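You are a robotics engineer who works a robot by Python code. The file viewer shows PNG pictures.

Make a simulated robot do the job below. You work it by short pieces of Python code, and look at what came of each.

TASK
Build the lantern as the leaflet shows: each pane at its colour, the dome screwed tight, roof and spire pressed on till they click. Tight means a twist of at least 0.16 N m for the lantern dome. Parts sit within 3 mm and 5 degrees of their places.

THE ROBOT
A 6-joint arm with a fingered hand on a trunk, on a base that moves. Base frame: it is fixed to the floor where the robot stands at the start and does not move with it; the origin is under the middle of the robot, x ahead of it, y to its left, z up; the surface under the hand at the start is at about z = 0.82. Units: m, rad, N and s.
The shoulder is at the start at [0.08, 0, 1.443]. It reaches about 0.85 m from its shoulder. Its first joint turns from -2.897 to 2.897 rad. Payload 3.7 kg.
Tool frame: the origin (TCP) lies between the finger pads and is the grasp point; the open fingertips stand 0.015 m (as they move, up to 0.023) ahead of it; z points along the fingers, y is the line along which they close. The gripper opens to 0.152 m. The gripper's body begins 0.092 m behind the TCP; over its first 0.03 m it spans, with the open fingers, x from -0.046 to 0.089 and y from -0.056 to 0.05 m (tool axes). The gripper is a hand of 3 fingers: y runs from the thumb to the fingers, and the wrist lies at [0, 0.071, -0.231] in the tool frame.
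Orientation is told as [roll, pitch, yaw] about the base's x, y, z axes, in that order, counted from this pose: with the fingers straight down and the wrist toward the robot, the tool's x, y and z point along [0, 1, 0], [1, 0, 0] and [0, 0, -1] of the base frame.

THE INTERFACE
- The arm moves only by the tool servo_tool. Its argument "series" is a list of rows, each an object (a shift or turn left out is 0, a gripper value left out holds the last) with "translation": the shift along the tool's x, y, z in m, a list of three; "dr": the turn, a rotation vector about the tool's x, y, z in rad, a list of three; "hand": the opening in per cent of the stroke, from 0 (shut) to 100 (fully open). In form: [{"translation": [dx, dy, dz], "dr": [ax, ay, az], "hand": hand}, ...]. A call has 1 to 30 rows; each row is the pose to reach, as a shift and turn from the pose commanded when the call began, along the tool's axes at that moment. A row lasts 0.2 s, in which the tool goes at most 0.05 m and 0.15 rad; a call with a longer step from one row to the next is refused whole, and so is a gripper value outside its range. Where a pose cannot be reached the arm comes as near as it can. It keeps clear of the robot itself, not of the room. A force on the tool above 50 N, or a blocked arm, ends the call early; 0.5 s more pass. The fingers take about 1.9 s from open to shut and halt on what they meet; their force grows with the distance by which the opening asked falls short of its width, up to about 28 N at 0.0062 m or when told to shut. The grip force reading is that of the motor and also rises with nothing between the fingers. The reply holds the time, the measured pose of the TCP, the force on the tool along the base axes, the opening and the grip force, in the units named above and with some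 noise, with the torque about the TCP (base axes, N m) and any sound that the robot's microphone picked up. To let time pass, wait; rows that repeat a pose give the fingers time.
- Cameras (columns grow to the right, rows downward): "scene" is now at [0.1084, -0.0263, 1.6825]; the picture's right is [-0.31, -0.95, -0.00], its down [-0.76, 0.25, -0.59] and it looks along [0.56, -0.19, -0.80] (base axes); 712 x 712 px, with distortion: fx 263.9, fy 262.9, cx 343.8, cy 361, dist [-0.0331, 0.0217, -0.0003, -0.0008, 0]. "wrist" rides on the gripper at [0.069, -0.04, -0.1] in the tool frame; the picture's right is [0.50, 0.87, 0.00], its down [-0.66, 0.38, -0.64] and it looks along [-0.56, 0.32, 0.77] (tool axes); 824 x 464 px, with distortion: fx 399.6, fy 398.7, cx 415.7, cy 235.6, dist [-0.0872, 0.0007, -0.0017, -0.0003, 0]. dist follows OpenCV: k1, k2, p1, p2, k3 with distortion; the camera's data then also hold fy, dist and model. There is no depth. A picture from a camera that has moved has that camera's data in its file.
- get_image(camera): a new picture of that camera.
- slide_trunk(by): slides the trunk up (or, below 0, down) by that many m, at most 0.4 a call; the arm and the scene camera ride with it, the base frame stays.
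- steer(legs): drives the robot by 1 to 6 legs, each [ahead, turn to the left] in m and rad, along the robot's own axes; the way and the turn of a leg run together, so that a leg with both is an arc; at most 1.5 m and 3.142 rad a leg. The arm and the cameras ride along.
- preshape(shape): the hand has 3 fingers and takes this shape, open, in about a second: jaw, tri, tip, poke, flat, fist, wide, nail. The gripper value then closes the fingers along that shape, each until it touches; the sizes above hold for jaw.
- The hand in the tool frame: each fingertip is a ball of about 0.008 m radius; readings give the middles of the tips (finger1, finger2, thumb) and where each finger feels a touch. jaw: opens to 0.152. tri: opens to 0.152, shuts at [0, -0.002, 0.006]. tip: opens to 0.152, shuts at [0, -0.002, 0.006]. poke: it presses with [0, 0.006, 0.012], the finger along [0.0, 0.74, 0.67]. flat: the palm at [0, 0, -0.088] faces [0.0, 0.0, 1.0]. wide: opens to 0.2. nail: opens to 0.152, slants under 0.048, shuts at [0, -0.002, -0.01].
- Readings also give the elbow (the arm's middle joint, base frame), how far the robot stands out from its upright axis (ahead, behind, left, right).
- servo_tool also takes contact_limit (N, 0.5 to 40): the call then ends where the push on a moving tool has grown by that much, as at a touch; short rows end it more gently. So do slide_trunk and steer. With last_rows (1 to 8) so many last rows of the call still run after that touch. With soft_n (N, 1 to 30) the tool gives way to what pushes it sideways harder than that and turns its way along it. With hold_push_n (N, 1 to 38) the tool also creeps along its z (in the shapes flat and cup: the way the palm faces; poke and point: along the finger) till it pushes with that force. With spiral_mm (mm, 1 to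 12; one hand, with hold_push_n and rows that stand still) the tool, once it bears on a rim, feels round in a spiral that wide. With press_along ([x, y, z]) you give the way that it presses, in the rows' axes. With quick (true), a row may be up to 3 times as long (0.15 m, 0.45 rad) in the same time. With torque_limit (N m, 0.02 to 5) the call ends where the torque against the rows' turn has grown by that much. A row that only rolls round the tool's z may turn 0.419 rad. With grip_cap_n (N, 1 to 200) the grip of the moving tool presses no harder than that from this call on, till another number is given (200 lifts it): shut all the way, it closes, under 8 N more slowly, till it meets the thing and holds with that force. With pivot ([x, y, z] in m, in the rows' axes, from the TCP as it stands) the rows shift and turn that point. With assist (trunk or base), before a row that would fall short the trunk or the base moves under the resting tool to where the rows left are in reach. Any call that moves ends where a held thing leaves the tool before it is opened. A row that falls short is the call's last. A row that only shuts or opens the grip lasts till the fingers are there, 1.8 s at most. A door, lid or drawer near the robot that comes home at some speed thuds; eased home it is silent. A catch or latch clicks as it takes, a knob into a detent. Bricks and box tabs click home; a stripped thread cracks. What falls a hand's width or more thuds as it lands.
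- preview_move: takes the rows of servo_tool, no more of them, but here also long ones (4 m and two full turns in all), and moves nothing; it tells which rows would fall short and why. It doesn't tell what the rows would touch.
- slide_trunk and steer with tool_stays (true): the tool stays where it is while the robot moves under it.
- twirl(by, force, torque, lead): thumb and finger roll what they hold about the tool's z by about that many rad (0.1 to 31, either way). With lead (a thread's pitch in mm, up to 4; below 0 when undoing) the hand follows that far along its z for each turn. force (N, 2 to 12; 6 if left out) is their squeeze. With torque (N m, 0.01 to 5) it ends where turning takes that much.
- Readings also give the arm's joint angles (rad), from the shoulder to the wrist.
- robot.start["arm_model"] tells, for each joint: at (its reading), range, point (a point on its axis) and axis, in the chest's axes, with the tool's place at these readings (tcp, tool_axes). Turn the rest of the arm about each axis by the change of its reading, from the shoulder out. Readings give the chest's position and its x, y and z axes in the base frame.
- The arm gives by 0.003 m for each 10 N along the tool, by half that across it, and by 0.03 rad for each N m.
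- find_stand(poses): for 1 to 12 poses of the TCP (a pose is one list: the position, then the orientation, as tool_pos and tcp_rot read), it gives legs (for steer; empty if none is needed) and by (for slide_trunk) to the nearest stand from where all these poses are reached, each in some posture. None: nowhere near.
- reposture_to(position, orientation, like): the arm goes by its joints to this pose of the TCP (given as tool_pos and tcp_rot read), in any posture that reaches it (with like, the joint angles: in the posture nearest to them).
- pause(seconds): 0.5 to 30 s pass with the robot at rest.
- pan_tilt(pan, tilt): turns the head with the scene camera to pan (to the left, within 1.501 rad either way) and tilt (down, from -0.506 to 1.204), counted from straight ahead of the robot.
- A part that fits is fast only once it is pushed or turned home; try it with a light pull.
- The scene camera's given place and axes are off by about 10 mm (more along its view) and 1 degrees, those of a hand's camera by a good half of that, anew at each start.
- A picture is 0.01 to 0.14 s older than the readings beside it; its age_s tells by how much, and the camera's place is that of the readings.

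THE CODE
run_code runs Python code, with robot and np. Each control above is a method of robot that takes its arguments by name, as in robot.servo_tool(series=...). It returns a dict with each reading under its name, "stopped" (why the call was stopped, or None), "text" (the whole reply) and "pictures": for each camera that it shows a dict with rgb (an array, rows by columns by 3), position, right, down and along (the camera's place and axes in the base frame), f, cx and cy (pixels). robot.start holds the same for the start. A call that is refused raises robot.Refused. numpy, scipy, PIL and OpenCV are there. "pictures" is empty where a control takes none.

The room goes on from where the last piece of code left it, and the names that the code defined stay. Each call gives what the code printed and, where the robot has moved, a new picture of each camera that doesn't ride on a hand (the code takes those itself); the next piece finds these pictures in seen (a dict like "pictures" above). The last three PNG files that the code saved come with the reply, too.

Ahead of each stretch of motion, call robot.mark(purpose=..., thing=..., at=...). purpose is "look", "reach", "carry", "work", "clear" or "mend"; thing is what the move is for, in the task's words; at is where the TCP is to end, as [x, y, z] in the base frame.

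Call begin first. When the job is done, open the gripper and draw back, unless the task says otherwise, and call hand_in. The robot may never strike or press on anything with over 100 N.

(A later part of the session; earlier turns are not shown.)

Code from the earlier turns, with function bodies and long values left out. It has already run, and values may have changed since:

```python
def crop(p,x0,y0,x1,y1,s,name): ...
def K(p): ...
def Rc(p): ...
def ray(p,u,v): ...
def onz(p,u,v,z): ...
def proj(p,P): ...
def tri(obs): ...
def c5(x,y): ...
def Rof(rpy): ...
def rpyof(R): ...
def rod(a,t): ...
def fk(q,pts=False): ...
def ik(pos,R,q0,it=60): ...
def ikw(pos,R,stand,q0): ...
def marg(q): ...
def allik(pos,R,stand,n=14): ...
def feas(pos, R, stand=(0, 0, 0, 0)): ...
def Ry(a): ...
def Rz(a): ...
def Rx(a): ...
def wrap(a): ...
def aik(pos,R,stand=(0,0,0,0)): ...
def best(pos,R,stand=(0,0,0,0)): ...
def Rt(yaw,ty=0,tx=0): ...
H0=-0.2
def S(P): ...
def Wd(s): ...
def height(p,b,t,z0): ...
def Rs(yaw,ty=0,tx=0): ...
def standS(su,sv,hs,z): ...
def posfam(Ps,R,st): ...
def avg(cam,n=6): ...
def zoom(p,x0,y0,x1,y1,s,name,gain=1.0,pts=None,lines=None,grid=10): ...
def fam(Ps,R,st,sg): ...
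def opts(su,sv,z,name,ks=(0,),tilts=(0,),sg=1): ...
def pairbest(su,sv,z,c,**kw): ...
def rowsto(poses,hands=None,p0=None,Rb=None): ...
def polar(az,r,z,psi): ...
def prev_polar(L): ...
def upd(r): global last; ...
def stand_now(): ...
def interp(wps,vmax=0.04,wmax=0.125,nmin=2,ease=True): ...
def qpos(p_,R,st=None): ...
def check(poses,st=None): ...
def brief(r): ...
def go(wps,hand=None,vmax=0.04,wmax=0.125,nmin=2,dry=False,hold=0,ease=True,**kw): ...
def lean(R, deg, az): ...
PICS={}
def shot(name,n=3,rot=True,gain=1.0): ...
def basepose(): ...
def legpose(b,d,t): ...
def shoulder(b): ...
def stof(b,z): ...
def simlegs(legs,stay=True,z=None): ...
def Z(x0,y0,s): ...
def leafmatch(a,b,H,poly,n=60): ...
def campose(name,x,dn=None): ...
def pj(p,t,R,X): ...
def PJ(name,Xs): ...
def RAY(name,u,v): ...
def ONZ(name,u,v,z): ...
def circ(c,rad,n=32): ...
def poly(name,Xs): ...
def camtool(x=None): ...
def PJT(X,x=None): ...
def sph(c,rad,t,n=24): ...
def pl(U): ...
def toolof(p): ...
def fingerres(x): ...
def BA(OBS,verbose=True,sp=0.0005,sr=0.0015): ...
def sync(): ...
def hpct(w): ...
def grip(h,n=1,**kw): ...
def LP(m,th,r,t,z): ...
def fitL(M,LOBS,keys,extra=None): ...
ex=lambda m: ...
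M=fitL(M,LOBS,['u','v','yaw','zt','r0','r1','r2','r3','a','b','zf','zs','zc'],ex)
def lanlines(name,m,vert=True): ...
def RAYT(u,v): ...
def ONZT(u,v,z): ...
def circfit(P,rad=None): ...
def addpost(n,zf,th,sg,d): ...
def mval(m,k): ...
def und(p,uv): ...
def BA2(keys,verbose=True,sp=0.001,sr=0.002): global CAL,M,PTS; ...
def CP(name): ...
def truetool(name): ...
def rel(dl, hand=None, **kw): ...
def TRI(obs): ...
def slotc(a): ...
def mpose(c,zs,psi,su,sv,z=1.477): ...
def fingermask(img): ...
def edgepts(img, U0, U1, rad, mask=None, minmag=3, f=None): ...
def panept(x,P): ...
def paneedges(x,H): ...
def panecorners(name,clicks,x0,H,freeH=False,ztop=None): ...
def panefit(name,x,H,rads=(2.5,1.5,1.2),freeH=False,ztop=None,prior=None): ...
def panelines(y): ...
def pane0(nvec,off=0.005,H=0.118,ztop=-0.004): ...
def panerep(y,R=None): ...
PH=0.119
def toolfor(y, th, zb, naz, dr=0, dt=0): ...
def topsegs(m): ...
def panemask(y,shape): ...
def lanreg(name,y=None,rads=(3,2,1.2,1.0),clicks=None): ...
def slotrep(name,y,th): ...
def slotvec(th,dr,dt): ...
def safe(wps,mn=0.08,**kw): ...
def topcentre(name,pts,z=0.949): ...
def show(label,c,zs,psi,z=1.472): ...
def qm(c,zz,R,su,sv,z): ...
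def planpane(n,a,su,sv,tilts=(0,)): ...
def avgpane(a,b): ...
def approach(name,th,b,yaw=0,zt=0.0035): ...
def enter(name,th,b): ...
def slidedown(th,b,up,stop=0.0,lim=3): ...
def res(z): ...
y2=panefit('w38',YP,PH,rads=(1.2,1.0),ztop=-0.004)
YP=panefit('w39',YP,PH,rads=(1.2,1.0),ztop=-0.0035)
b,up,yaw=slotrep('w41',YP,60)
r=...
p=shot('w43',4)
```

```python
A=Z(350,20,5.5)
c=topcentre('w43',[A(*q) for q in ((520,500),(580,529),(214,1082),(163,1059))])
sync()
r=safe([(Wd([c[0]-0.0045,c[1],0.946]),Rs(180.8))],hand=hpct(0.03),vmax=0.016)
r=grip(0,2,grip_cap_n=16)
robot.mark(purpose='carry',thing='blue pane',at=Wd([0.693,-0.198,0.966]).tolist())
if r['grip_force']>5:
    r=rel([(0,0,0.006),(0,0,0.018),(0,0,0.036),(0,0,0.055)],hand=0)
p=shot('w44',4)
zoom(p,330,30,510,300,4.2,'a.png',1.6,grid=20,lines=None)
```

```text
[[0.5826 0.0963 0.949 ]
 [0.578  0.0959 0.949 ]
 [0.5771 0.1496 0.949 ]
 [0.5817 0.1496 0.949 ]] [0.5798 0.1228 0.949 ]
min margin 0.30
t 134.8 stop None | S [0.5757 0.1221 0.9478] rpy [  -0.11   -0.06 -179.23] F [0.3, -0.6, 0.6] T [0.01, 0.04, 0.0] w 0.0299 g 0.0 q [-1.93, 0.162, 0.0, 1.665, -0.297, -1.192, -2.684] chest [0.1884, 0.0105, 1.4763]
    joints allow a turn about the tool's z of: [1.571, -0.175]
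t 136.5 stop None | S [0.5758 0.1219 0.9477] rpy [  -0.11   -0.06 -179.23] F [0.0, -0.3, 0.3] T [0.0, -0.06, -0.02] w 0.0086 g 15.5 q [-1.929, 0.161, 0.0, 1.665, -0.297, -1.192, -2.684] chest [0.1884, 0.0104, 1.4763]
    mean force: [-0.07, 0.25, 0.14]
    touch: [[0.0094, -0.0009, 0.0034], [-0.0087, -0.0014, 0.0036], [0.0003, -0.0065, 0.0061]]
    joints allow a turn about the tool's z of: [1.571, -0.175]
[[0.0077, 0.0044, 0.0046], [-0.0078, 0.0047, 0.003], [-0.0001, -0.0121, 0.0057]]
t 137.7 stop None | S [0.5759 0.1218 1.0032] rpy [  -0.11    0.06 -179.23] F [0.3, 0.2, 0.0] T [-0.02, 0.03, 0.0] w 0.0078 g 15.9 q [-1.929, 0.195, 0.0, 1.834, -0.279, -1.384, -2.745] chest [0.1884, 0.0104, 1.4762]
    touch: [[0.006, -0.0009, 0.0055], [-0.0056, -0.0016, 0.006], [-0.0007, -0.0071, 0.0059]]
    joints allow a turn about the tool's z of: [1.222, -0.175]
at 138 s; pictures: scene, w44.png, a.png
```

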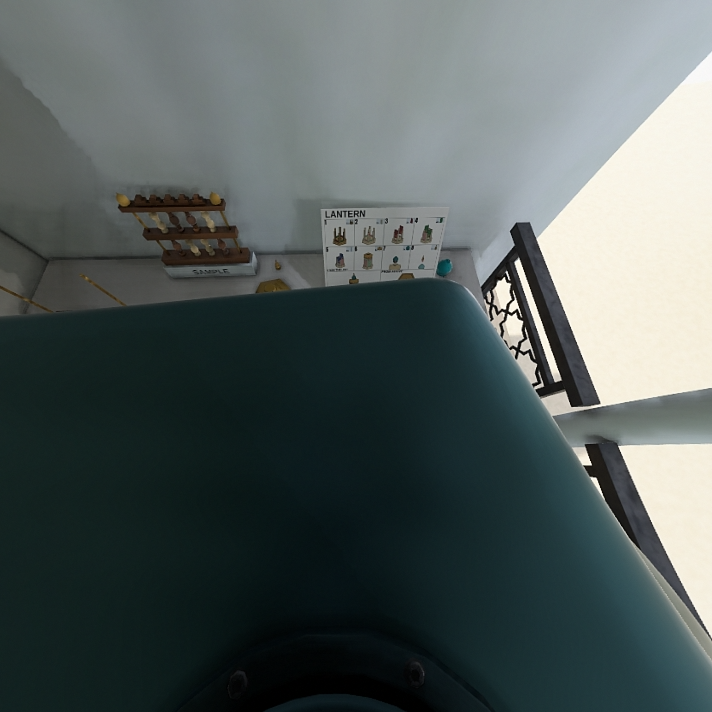

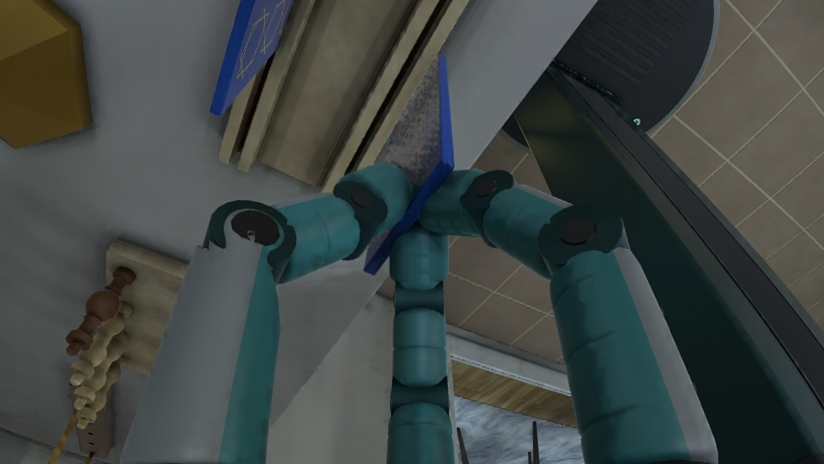

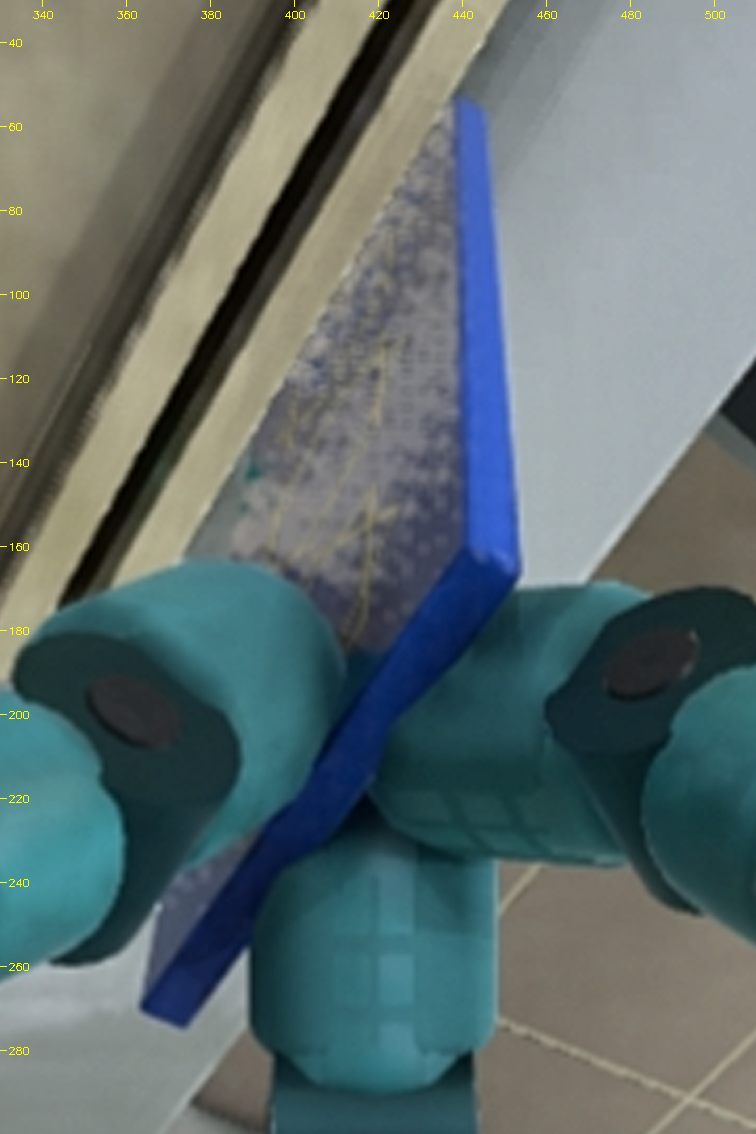

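```python
A=Z(330,30,4.2)
cl=[((1,-1,1),A(468,544)),((-1,-1,1),A(522,573)),((1,1,1),A(138,1009)),((-1,1,1),A(186,1030)),((1,-1,0),A(456,93)),((-1,-1,0),A(486,108))]
y=np.r_[panecorners('w44',cl,pane0((0,-1),0.004),PH,False,-0.002),PH];panerep(y)
YP=y.copy()
T=toolfor(YP,300,M['zt']+0.012,300);print(S(T[0]),np.degrees(rpyof(Rz(-H0)@T[1])))
print(qpos(*T),qpos(T[0]-[0,0,0.135],T[1]))
sync()
wps=[(Wd([0.58,0.11,1.06]),Rs(175)),(Wd([0.615,0.02,1.1]),Rs(155)),(T[0]+Wd([-0.015,0.04,0.008]),Rs(126)),T]
r=safe(wps,vmax=0.04,mn=0.05)
p=shot('w45',5)
lanreg('w45',YP);b,up,yaw=slotrep('w45',YP,300)
y2=panefit('w45',YP,PH,rads=(1.5,1.0),ztop=-0.002);slotrep('w45',y2,300)
zoom(p,360,0,620,190,5,'a.png',1.7,grid=10,lines=panelines(y2)+lanlines('w45',M,False))
zoom(p,370,30,470,160,8,'b.png',1.7,grid=10)
```

```text
[-0.1 -0.  -0.1  0.1  0.3 -0.  -0.2 -0.4 -0.  -0.4 -0.   0.5 -0.5]
bottom in tool [ 0.0008 -0.0004  0.1164] top [-0.0006 -0.0054 -0.0025] normal az in tool -89.83 lean normal 2.41 lean in plane 0.70
[ 0.6917 -0.198   1.0987] [ -0.6962   2.4148 120.9489]
[-1.2658  0.6215  0.      1.4995 -0.5082 -1.5584 -2.4617] [-1.2658  0.5372  0.      1.1294 -0.5581 -1.1651 -2.227 ]
min margin 0.26
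t 140.8 stop None | S [ 0.6936 -0.199   1.0996] rpy [ -0.63   2.41 121.01] F [-0.5, -0.2, -0.2] T [-0.01, 0.03, -0.02] w 0.0074 g 15.9 q [-1.265, 0.63, 0.0, 1.484, -0.508, -1.552, -2.459] chest [0.1883, 0.0106, 1.4763]
    touch: [[0.0055, -0.001, 0.0063], [-0.0044, -0.0005, 0.0067], [-0.0002, -0.0071, 0.0056]]
    joints allow a turn about the tool's z of: [1.047, -0.524]
lan reg n 251 median 0.18337022154071525 dn [-0.0008 -0.0002 -0.0014  0.0009  0.0001 -0.0007]
bottom (radial,tang,z) mm [0.18 1.04 9.45] ends [ 0.2  27.79  9.45] [  0.17 -25.71   9.46] lean rad 0.09 tang 0.01 yaw -0.03
pane fit n 249 median 0.2287814019423934 H 0.119 top z -0.0031604212007099175
bottom (radial,tang,z) mm [ 0.09  0.69 10.16] ends [ 0.07 27.44 10.13] [  0.12 -26.06  10.18] lean rad 0.45 tang 0.05 yaw 0.05
at 141 s; pictures: scene, w45.png, a.png, b.png
```

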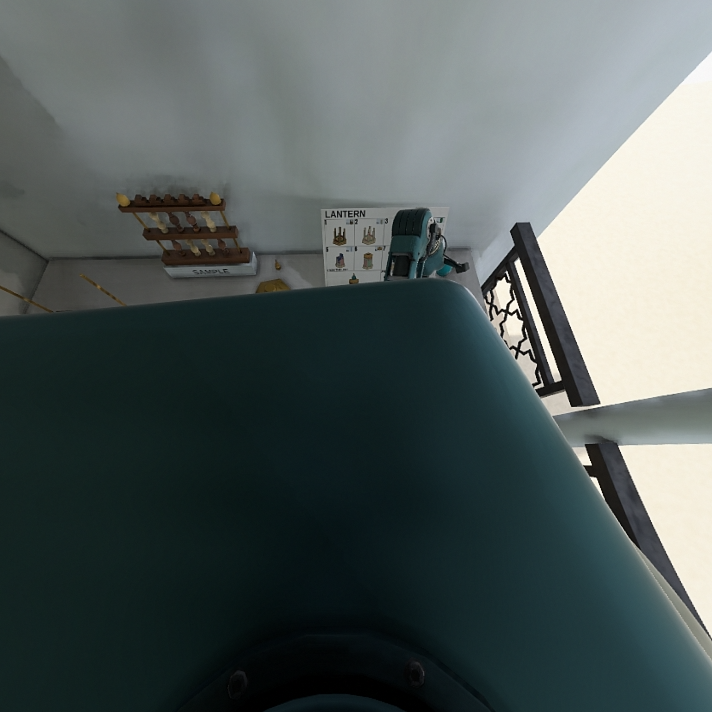

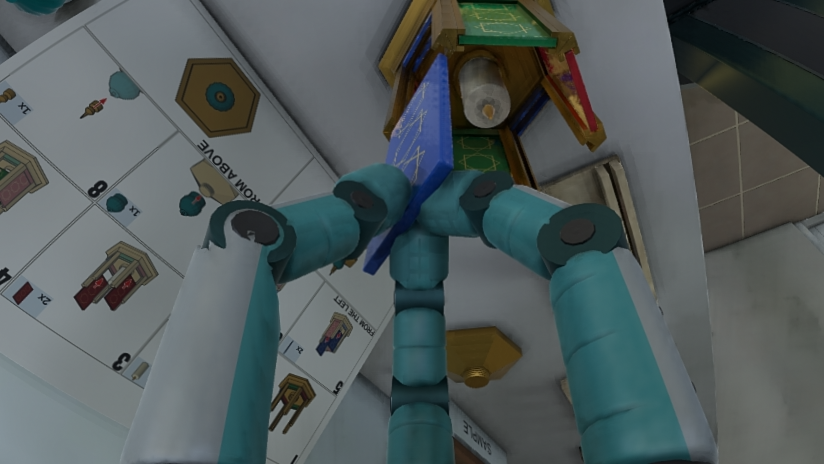

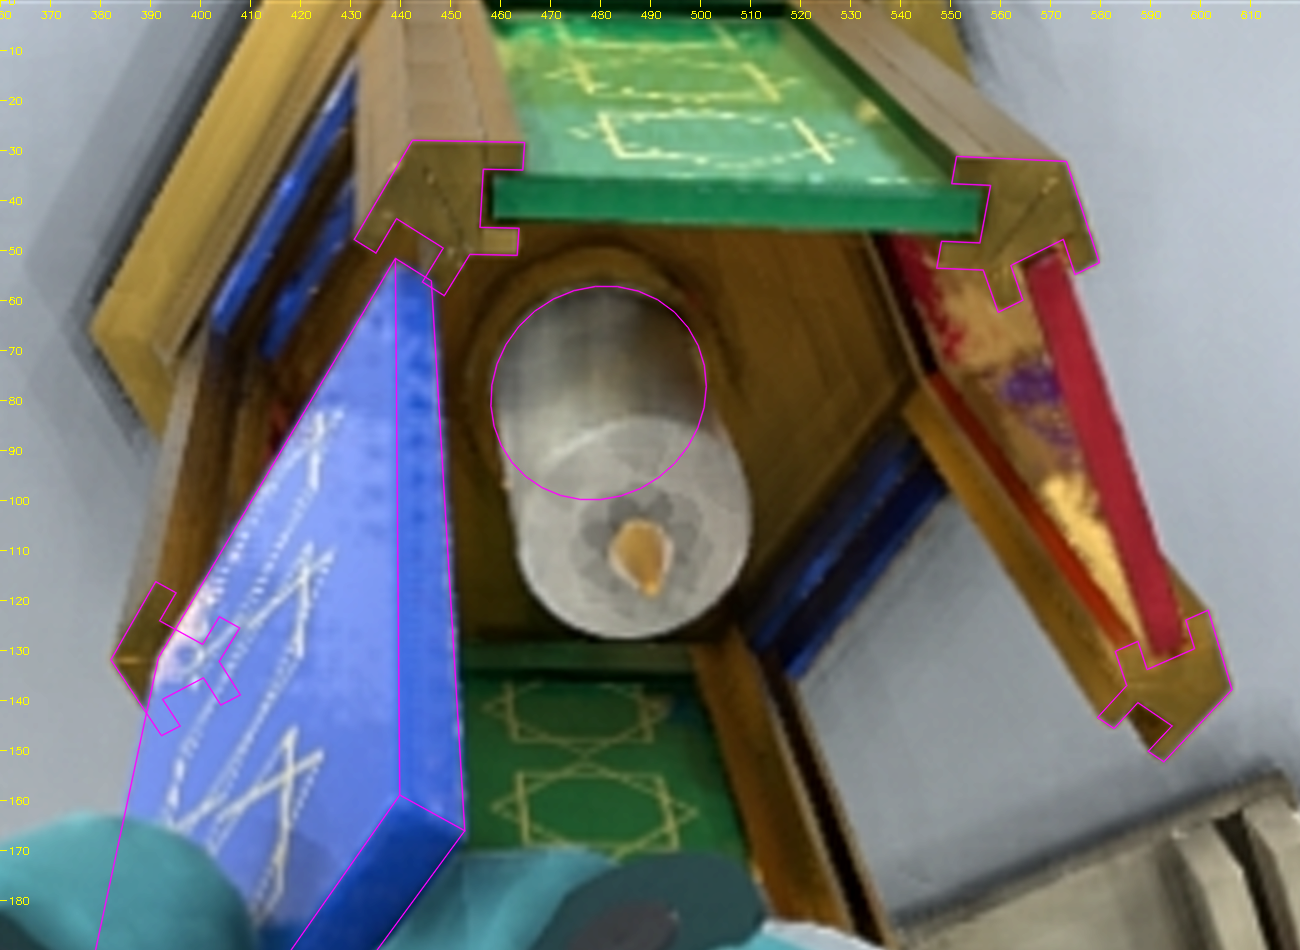

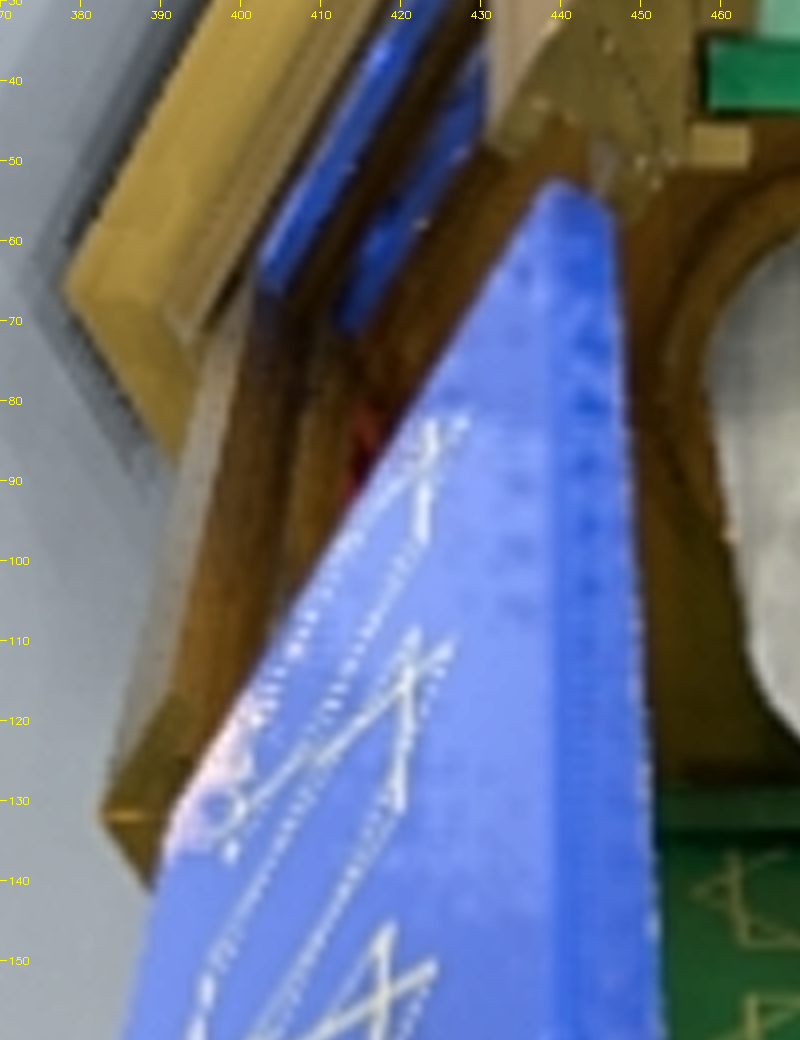

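```python
YP=avgpane(YP,y2); b,up,yaw=slotrep('w45',YP,300)
b,up,yaw=approach('w46',300,b,0)
if abs(b[0])<0.001 and abs(b[1])<0.0012:
    b,up,yaw=enter('w47',300,b)
```

```text
bottom (radial,tang,z) mm [0.14 0.87 9.8 ] ends [ 0.13 27.61  9.79] [  0.14 -25.88   9.82] lean rad 0.27 tang 0.03 yaw 0.01
t 141.6 stop None | S [ 0.6938 -0.1981  1.092 ] rpy [ -0.57   2.41 121.01] F [-0.3, 0.8, 0.3] T [0.05, -0.04, 0.03] w 0.0074 g 16.5 q [-1.267, 0.62, 0.0, 1.478, -0.51, -1.539, -2.452] chest [0.1885, 0.01, 1.4752]
    touch: [[0.0044, -0.0019, 0.0059], [-0.005, -0.0011, 0.006], [-0.0004, -0.0063, 0.006]]
    joints allow a turn about the tool's z of: [1.047, -0.524]
lan reg n 236 median 0.2085734369335655 dn [ 0.      0.001  -0.0019  0.0007 -0.0002  0.0019]
bottom (radial,tang,z) mm [-0.17  0.35  4.07] ends [-0.21 27.1   4.03] [ -0.13 -26.4    4.11] lean rad 0.23 tang 0.08 yaw 0.09
t 143.1 stop None | S [ 0.6936 -0.1995  1.0785] rpy [ -0.57   2.41 121.01] F [-0.1, -0.1, -0.1] T [0.01, 0.02, 0.01] w 0.0074 g 15.6 q [-1.267, 0.604, 0.0, 1.449, -0.511, -1.501, -2.429] chest [0.1885, 0.0101, 1.4752]
    touch: [[0.0045, -0.0008, 0.0067], [-0.0052, -0.0015, 0.0067], [0.0009, -0.0067, 0.007]]
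    joints allow a turn about the tool's z of: [1.222, -0.524]
lan reg n 237 median 0.2005539011859148 dn [-0.0008  0.0009 -0.0009  0.0008  0.0001 -0.    ]
bottom (radial,tang,z) mm [-0.15  0.84 -9.95] ends [ -0.22  27.59 -10.  ] [ -0.08 -25.91  -9.9 ] lean rad 0.24 tang 0.10 yaw 0.16
at 143 s; pictures: scene, w46.png, w47.png, a.png
```

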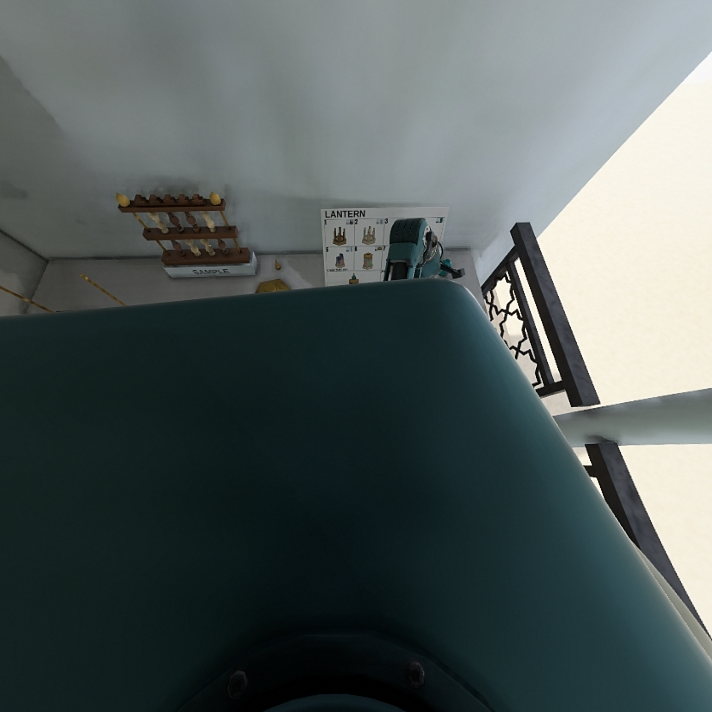

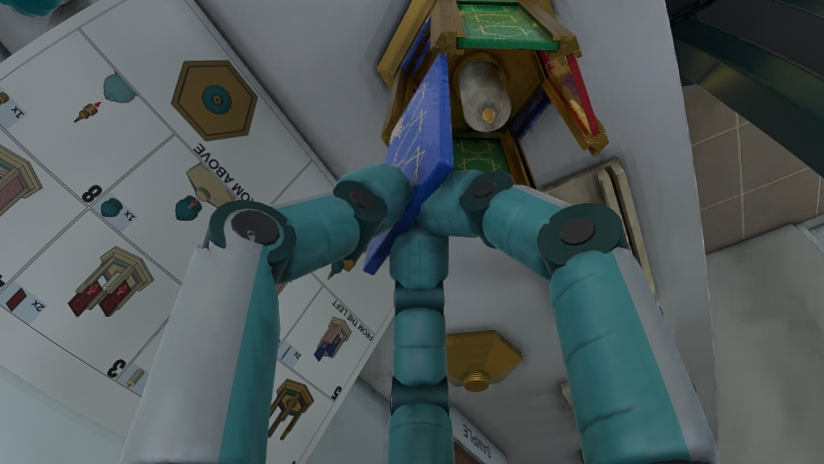

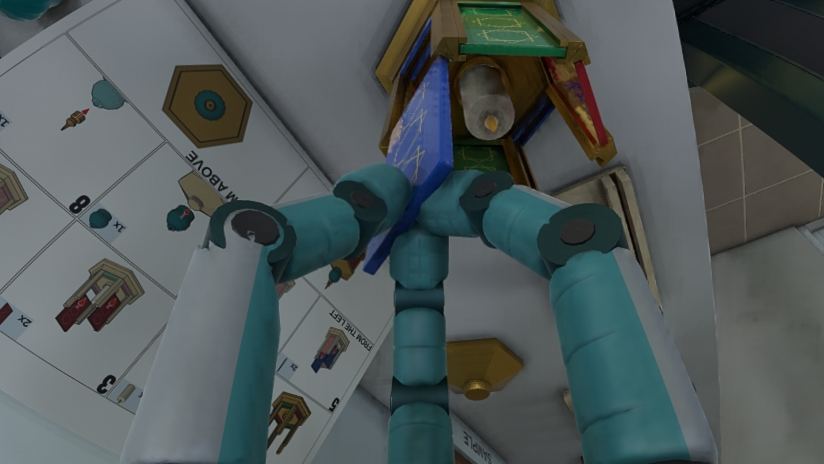

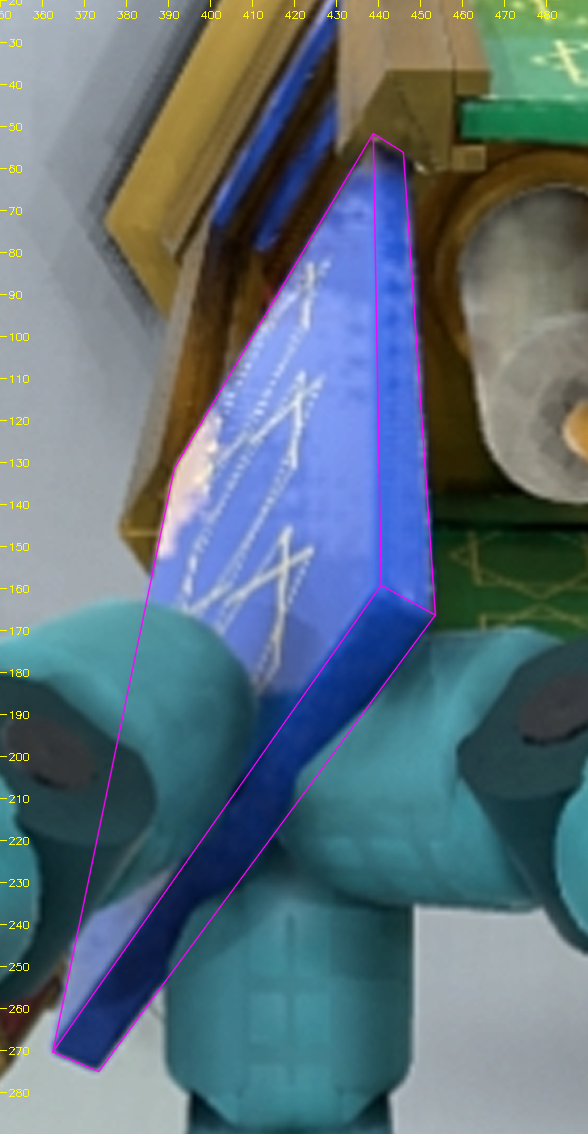

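```python
r=slidedown(300,b,up)
p=shot('w48',4); lanreg('w48',YP); b,up,yaw=slotrep('w48',YP,300)
assert b[2]<-0.116
robot.mark(purpose='clear',thing='blue pane',at=Wd([0.693,-0.199,1.0]).tolist())
r=grip(hpct(0.021))
assert 'touch' not in r['text']
r=rel([(0,0,0.008),(0,0,0.028)])
p=shot('w49',2)
robot.mark(purpose='reach',thing='blue pane',at=Wd([0.655,0.125,0.946]).tolist())
sync()
r=safe([(Wd([0.688,-0.16,1.015]),Rs(126)),(Wd([0.66,0.09,1.008]),Rs(174)),(Wd([0.655,0.125,0.985]),Rs(180.8))],hand=hpct(0.032))
p=shot('w50',4); print(S(toolof(p)[0]))
zoom(p,350,20,480,220,5.5,'a.png',1.6,grid=10)
```

```text
corr [-0.0011 -0.0002] depth 0.11045122412154433 [-1.267   0.5441  0.      1.129  -0.5567 -1.1713 -2.2324]
t 148.9 stop stopped in row 10: the force on the tool changed by as much as was asked; the commanded pose now lies on the row's line, as far along as the tool got | S [ 0.6923 -0.199   0.9675] rpy [ -0.63   2.41 121.01] F [0.1, 0.2, 0.3] T [-0.02, -0.02, -0.01] w 0.008 g 16.0 q [-1.265, 0.541, 0.0, 1.138, -0.557, -1.176, -2.236] chest [0.1883, 0.0101, 1.4751]
    touch: [[0.0035, 0.0001, 0.0049], [-0.0038, -0.0007, 0.0049], [-0.0001, -0.0074, 0.0063]]
    joints allow a turn about the tool's z of: [1.047, -0.524]
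    stopped in row 10: the force on the tool changed by as much as was asked; the commanded pose now lies on the row's line, as far along as the tool got
lan reg n 300 median 0.23872470982157323 dn [-0.0004  0.0011 -0.001   0.0033  0.     -0.0009]
bottom (radial,tang,z) mm [  -0.96   -0.11 -120.37] ends [  -0.98   26.64 -120.39] [  -0.94  -26.86 -120.35] lean rad 0.34 tang 0.04 yaw 0.04
t 150.2 stop None | S [ 0.6923 -0.1988  0.9672] rpy [ -0.57   2.41 121.01] F [0.8, 0.5, 0.7] T [-0.02, 0.02, 0.01] w 0.0208 g 0.0 q [-1.265, 0.541, 0.0, 1.136, -0.557, -1.175, -2.234] chest [0.1883, 0.0102, 1.4752]
    mean force: [-0.16, -0.11, 0.37]
    joints allow a turn about the tool's z of: [1.047, -0.524]
[[0.0162, 0.0094, 0.0062], [-0.0161, 0.0096, 0.0056], [-0.0001, -0.0183, 0.0054]]
t 151.0 stop None | S [ 0.6903 -0.1991  0.9955] rpy [ -0.63   2.52 120.95] F [0.2, 0.1, -0.5] T [-0.03, 0.0, 0.03] w 0.0207 g 0.0 q [-1.265, 0.539, 0.0, 1.246, -0.538, -1.267, -2.293] chest [0.1881, 0.0103, 1.4752]
    joints allow a turn about the tool's z of: [1.222, -0.524]
min margin 0.23
t 153.7 stop None | S [0.6557 0.1241 0.9863] rpy [  -0.23   -0.06 -179.06] F [-0.1, 1.1, 0.2] T [0.04, 0.0, -0.04] w 0.0305 g 0.0 q [-1.852, 0.396, 0.0, 1.47, -0.241, -1.208, -2.773] chest [0.1883, 0.0102, 1.4752]
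    joints allow a turn about the tool's z of: [2.094, -0.175]
[0.6542 0.1253 0.9873]
at 154 s; pictures: scene, w49.png, w50.png, a.png
```

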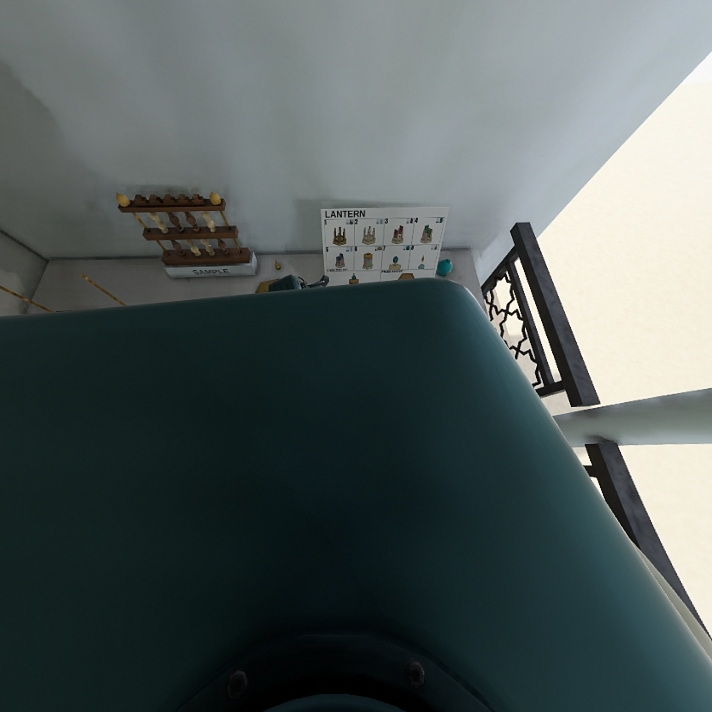

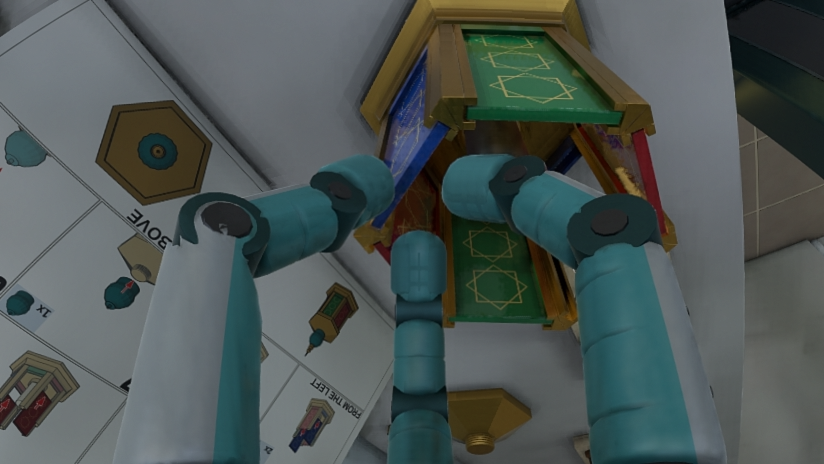

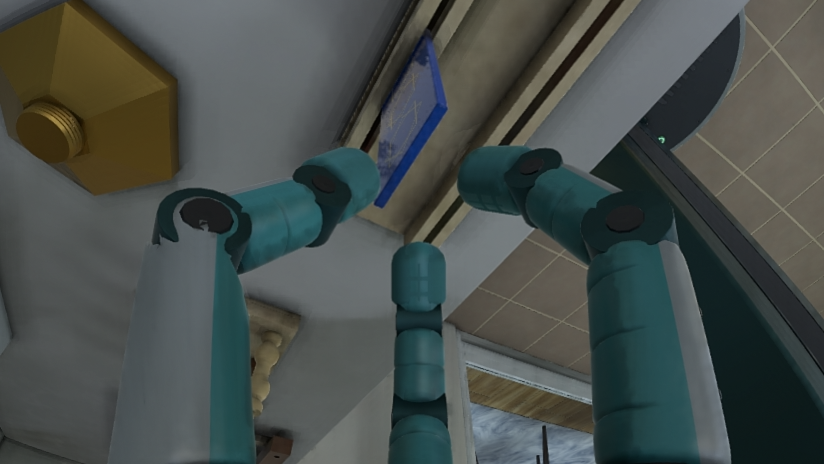

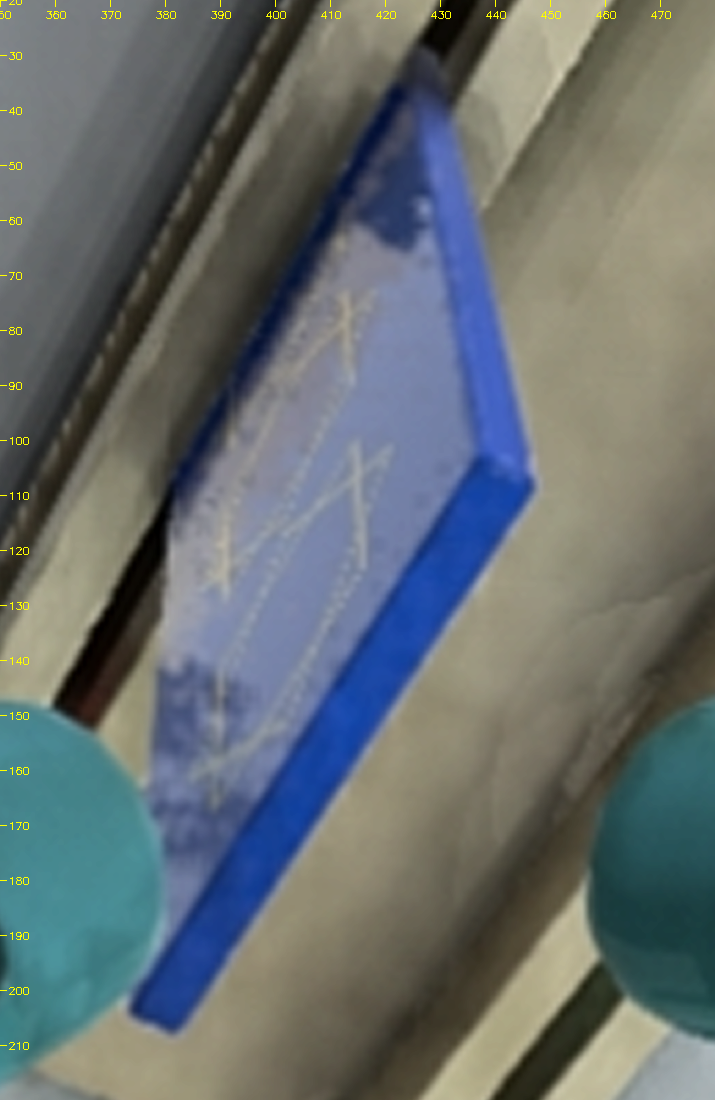

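```python
A=Z(350,20,5.5)
c=topcentre('w50',[A(*q) for q in ((480,451),(537,482),(177,1036),(127,1014))])
sync()
r=safe([(Wd([c[0]-0.0045,c[1],0.9455]),Rs(180.8))],hand=hpct(0.03),vmax=0.016)
r=grip(0,2,grip_cap_n=16)
robot.mark(purpose='carry',thing='blue pane',at=Wd([0.635,-0.102,0.966]).tolist())
if r['grip_force']>5:
    r=rel([(0,0,0.006),(0,0,0.018),(0,0,0.036),(0,0,0.055)],hand=0)
p=shot('w51',4)
zoom(p,330,30,510,300,4.2,'a.png',1.6,grid=20,lines=None)
```

```text
[[0.6625 0.0979 0.949 ]
 [0.6579 0.0977 0.949 ]
 [0.657  0.1517 0.949 ]
 [0.6615 0.1519 0.949 ]] [0.6597 0.1248 0.949 ]
min margin 0.24
t 154.9 stop None | S [0.6558 0.1236 0.9446] rpy [   0.17   -0.11 -179.12] F [0.2, 0.3, 0.8] T [0.01, 0.01, -0.05] w 0.0292 g 0.1 q [-1.854, 0.389, 0.0, 1.321, -0.265, -1.063, -2.731] chest [0.1883, 0.0101, 1.4752]
    joints allow a turn about the tool's z of: [1.571, -0.175]
t 156.4 stop None | S [0.6561 0.1235 0.9448] rpy [   0.29   -0.11 -179.12] F [1.0, 0.3, 0.2] T [0.0, -0.04, 0.0] w 0.0034 g 16.3 q [-1.854, 0.389, 0.0, 1.323, -0.265, -1.063, -2.731] chest [0.1886, 0.0102, 1.4751]
    mean force: [-0.1, 0.0, 0.01]
    touch: [[0.005, -0.0006, 0.0056], [-0.0048, -0.0002, 0.0056], [-0.0003, -0.0073, 0.0068]]
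    joints allow a turn about the tool's z of: [1.571, -0.175]
[[0.0059, 0.0036, 0.0058], [-0.0069, 0.0044, 0.0055], [0.0002, -0.0121, 0.0059]]
t 157.6 stop None | S [0.6551 0.1246 0.9995] rpy [   0.17    0.   -179.12] F [1.1, -1.0, -0.2] T [-0.01, -0.02, 0.0] w 0.0038 g 15.9 q [-1.855, 0.405, 0.0, 1.504, -0.246, -1.253, -2.784] chest [0.1883, 0.0102, 1.4752]
    touch: [[0.0039, 0.0003, 0.0063], [-0.0041, -0.0003, 0.0069], [-0.0004, -0.0072, 0.0058]]
    joints allow a turn about the tool's z of: [2.269, -0.175]
at 158 s; pictures: scene, w51.png, a.png
```

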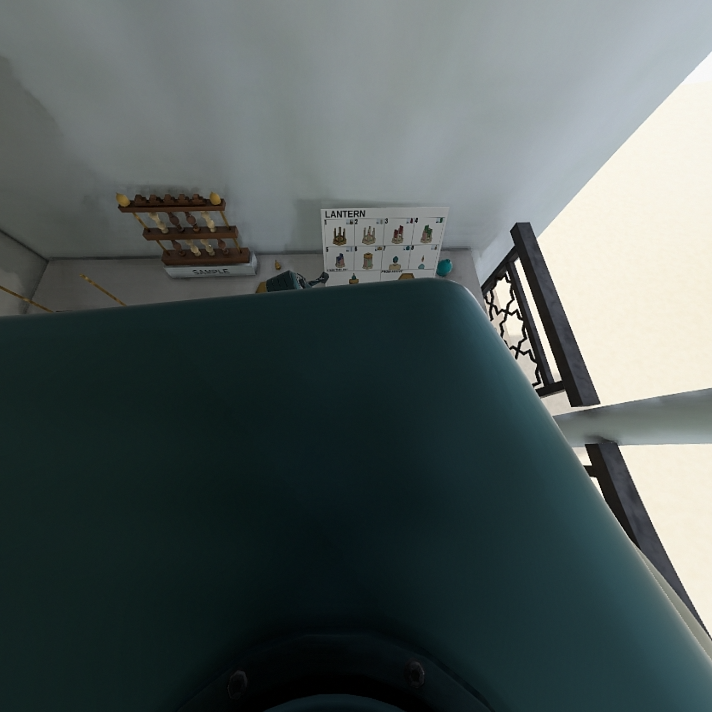

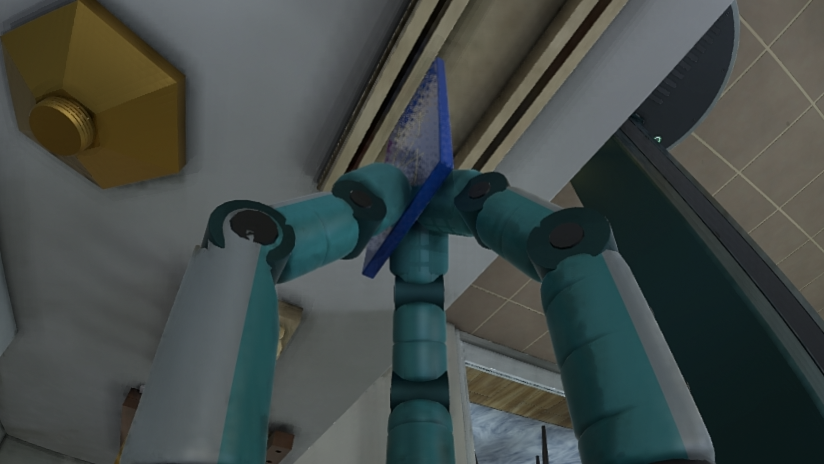

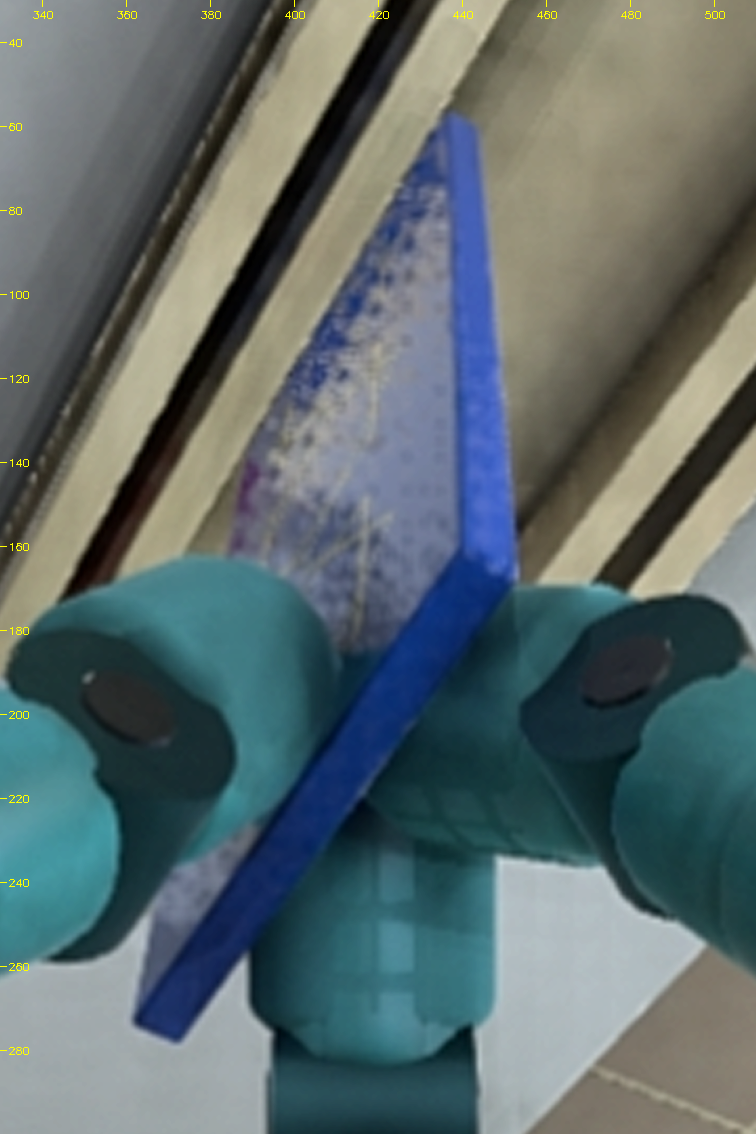

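```python
A=Z(330,30,4.2)
cl=[((1,-1,1),A(463,548)),((-1,-1,1),A(517,578)),((1,1,1),A(131,1022)),((-1,1,1),A(179,1044)),((1,-1,0),A(448,110)),((-1,-1,0),A(477,125))]
y=np.r_[panecorners('w51',cl,pane0((0,-1),0.004),PH,False,-0.004),PH];panerep(y)
YP=y.copy()
T=toolfor(YP,120,M['zt']+0.011,300);print(S(T[0]),np.degrees(rpyof(Rz(-H0)@T[1])))
print(qpos(*T),qpos(T[0]-[0,0,0.135],T[1]))
sync()
wps=[(Wd([0.655,0.11,1.055]),Rs(174)),(Wd([0.65,0.02,1.1]),Rs(150)),(T[0]+Wd([0.003,0.03,0.007]),Rs(127)),T]
r=safe(wps,vmax=0.04,mn=0.05)
p=shot('w52',5)
lanreg('w52',YP);b,up,yaw=slotrep('w52',YP,120)
y2=panefit('w52',YP,PH,rads=(1.5,1.0),ztop=-0.004);slotrep('w52',y2,120)
zoom(p,220,0,480,190,5,'a.png',1.7,grid=10,lines=panelines(y2)+lanlines('w52',M,False))
zoom(p,370,30,470,160,8,'b.png',1.7,grid=10)
```

```text
[-0.1  0.   0.1 -0.   0.2  0.3 -0.2 -0.3 -0.1 -0.4  0.1  0.5 -0. ]
bottom in tool [-0.0012 -0.0004  0.1148] top [-0.0006 -0.0059 -0.004 ] normal az in tool -89.85 lean normal 2.65 lean in plane -0.31
[ 0.6348 -0.1026  1.0961] [  0.3223   2.6474 120.9783]
[-1.4776  0.4512  0.      1.8109 -0.6382 -1.7755 -2.406 ] [-1.4776  0.3229  0.      1.4778 -0.6332 -1.4018 -2.1334]
min margin 0.21
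t 160.1 stop None | S [ 0.639  -0.1046  1.0961] rpy [  0.29   2.41 121.07] F [0.1, -0.2, -0.3] T [-0.01, 0.0, 0.0] w 0.0038 g 16.0 q [-1.47, 0.464, 0.0, 1.784, -0.628, -1.763, -2.402] chest [0.1885, 0.0102, 1.4752]
    touch: [[0.0027, 0.0006, 0.0062], [-0.0031, -0.0004, 0.0065], [-0.0009, -0.0069, 0.0056]]
    joints allow a turn about the tool's z of: [0.524, -0.698]
lan reg n 224 median 0.18169850346075817 dn [ 0.0003 -0.0008 -0.0028 -0.0028  0.0006 -0.0036]
bottom (radial,tang,z) mm [-3.19 -3.73  7.85] ends [ -3.26 -30.48   7.83] [-3.12 23.02  7.88] lean rad -0.23 tang -0.05 yaw -0.15
pane fit n 244 median 0.1998291269904409 H 0.119 top z -0.0047561093527702936
bottom (radial,tang,z) mm [-2.9  -3.71  8.6 ] ends [ -2.9  -30.46   8.71] [-2.9  23.04  8.49] lean rad -0.61 tang 0.23 yaw 0.00
at 160 s; pictures: scene, w52.png, a.png, b.png
```

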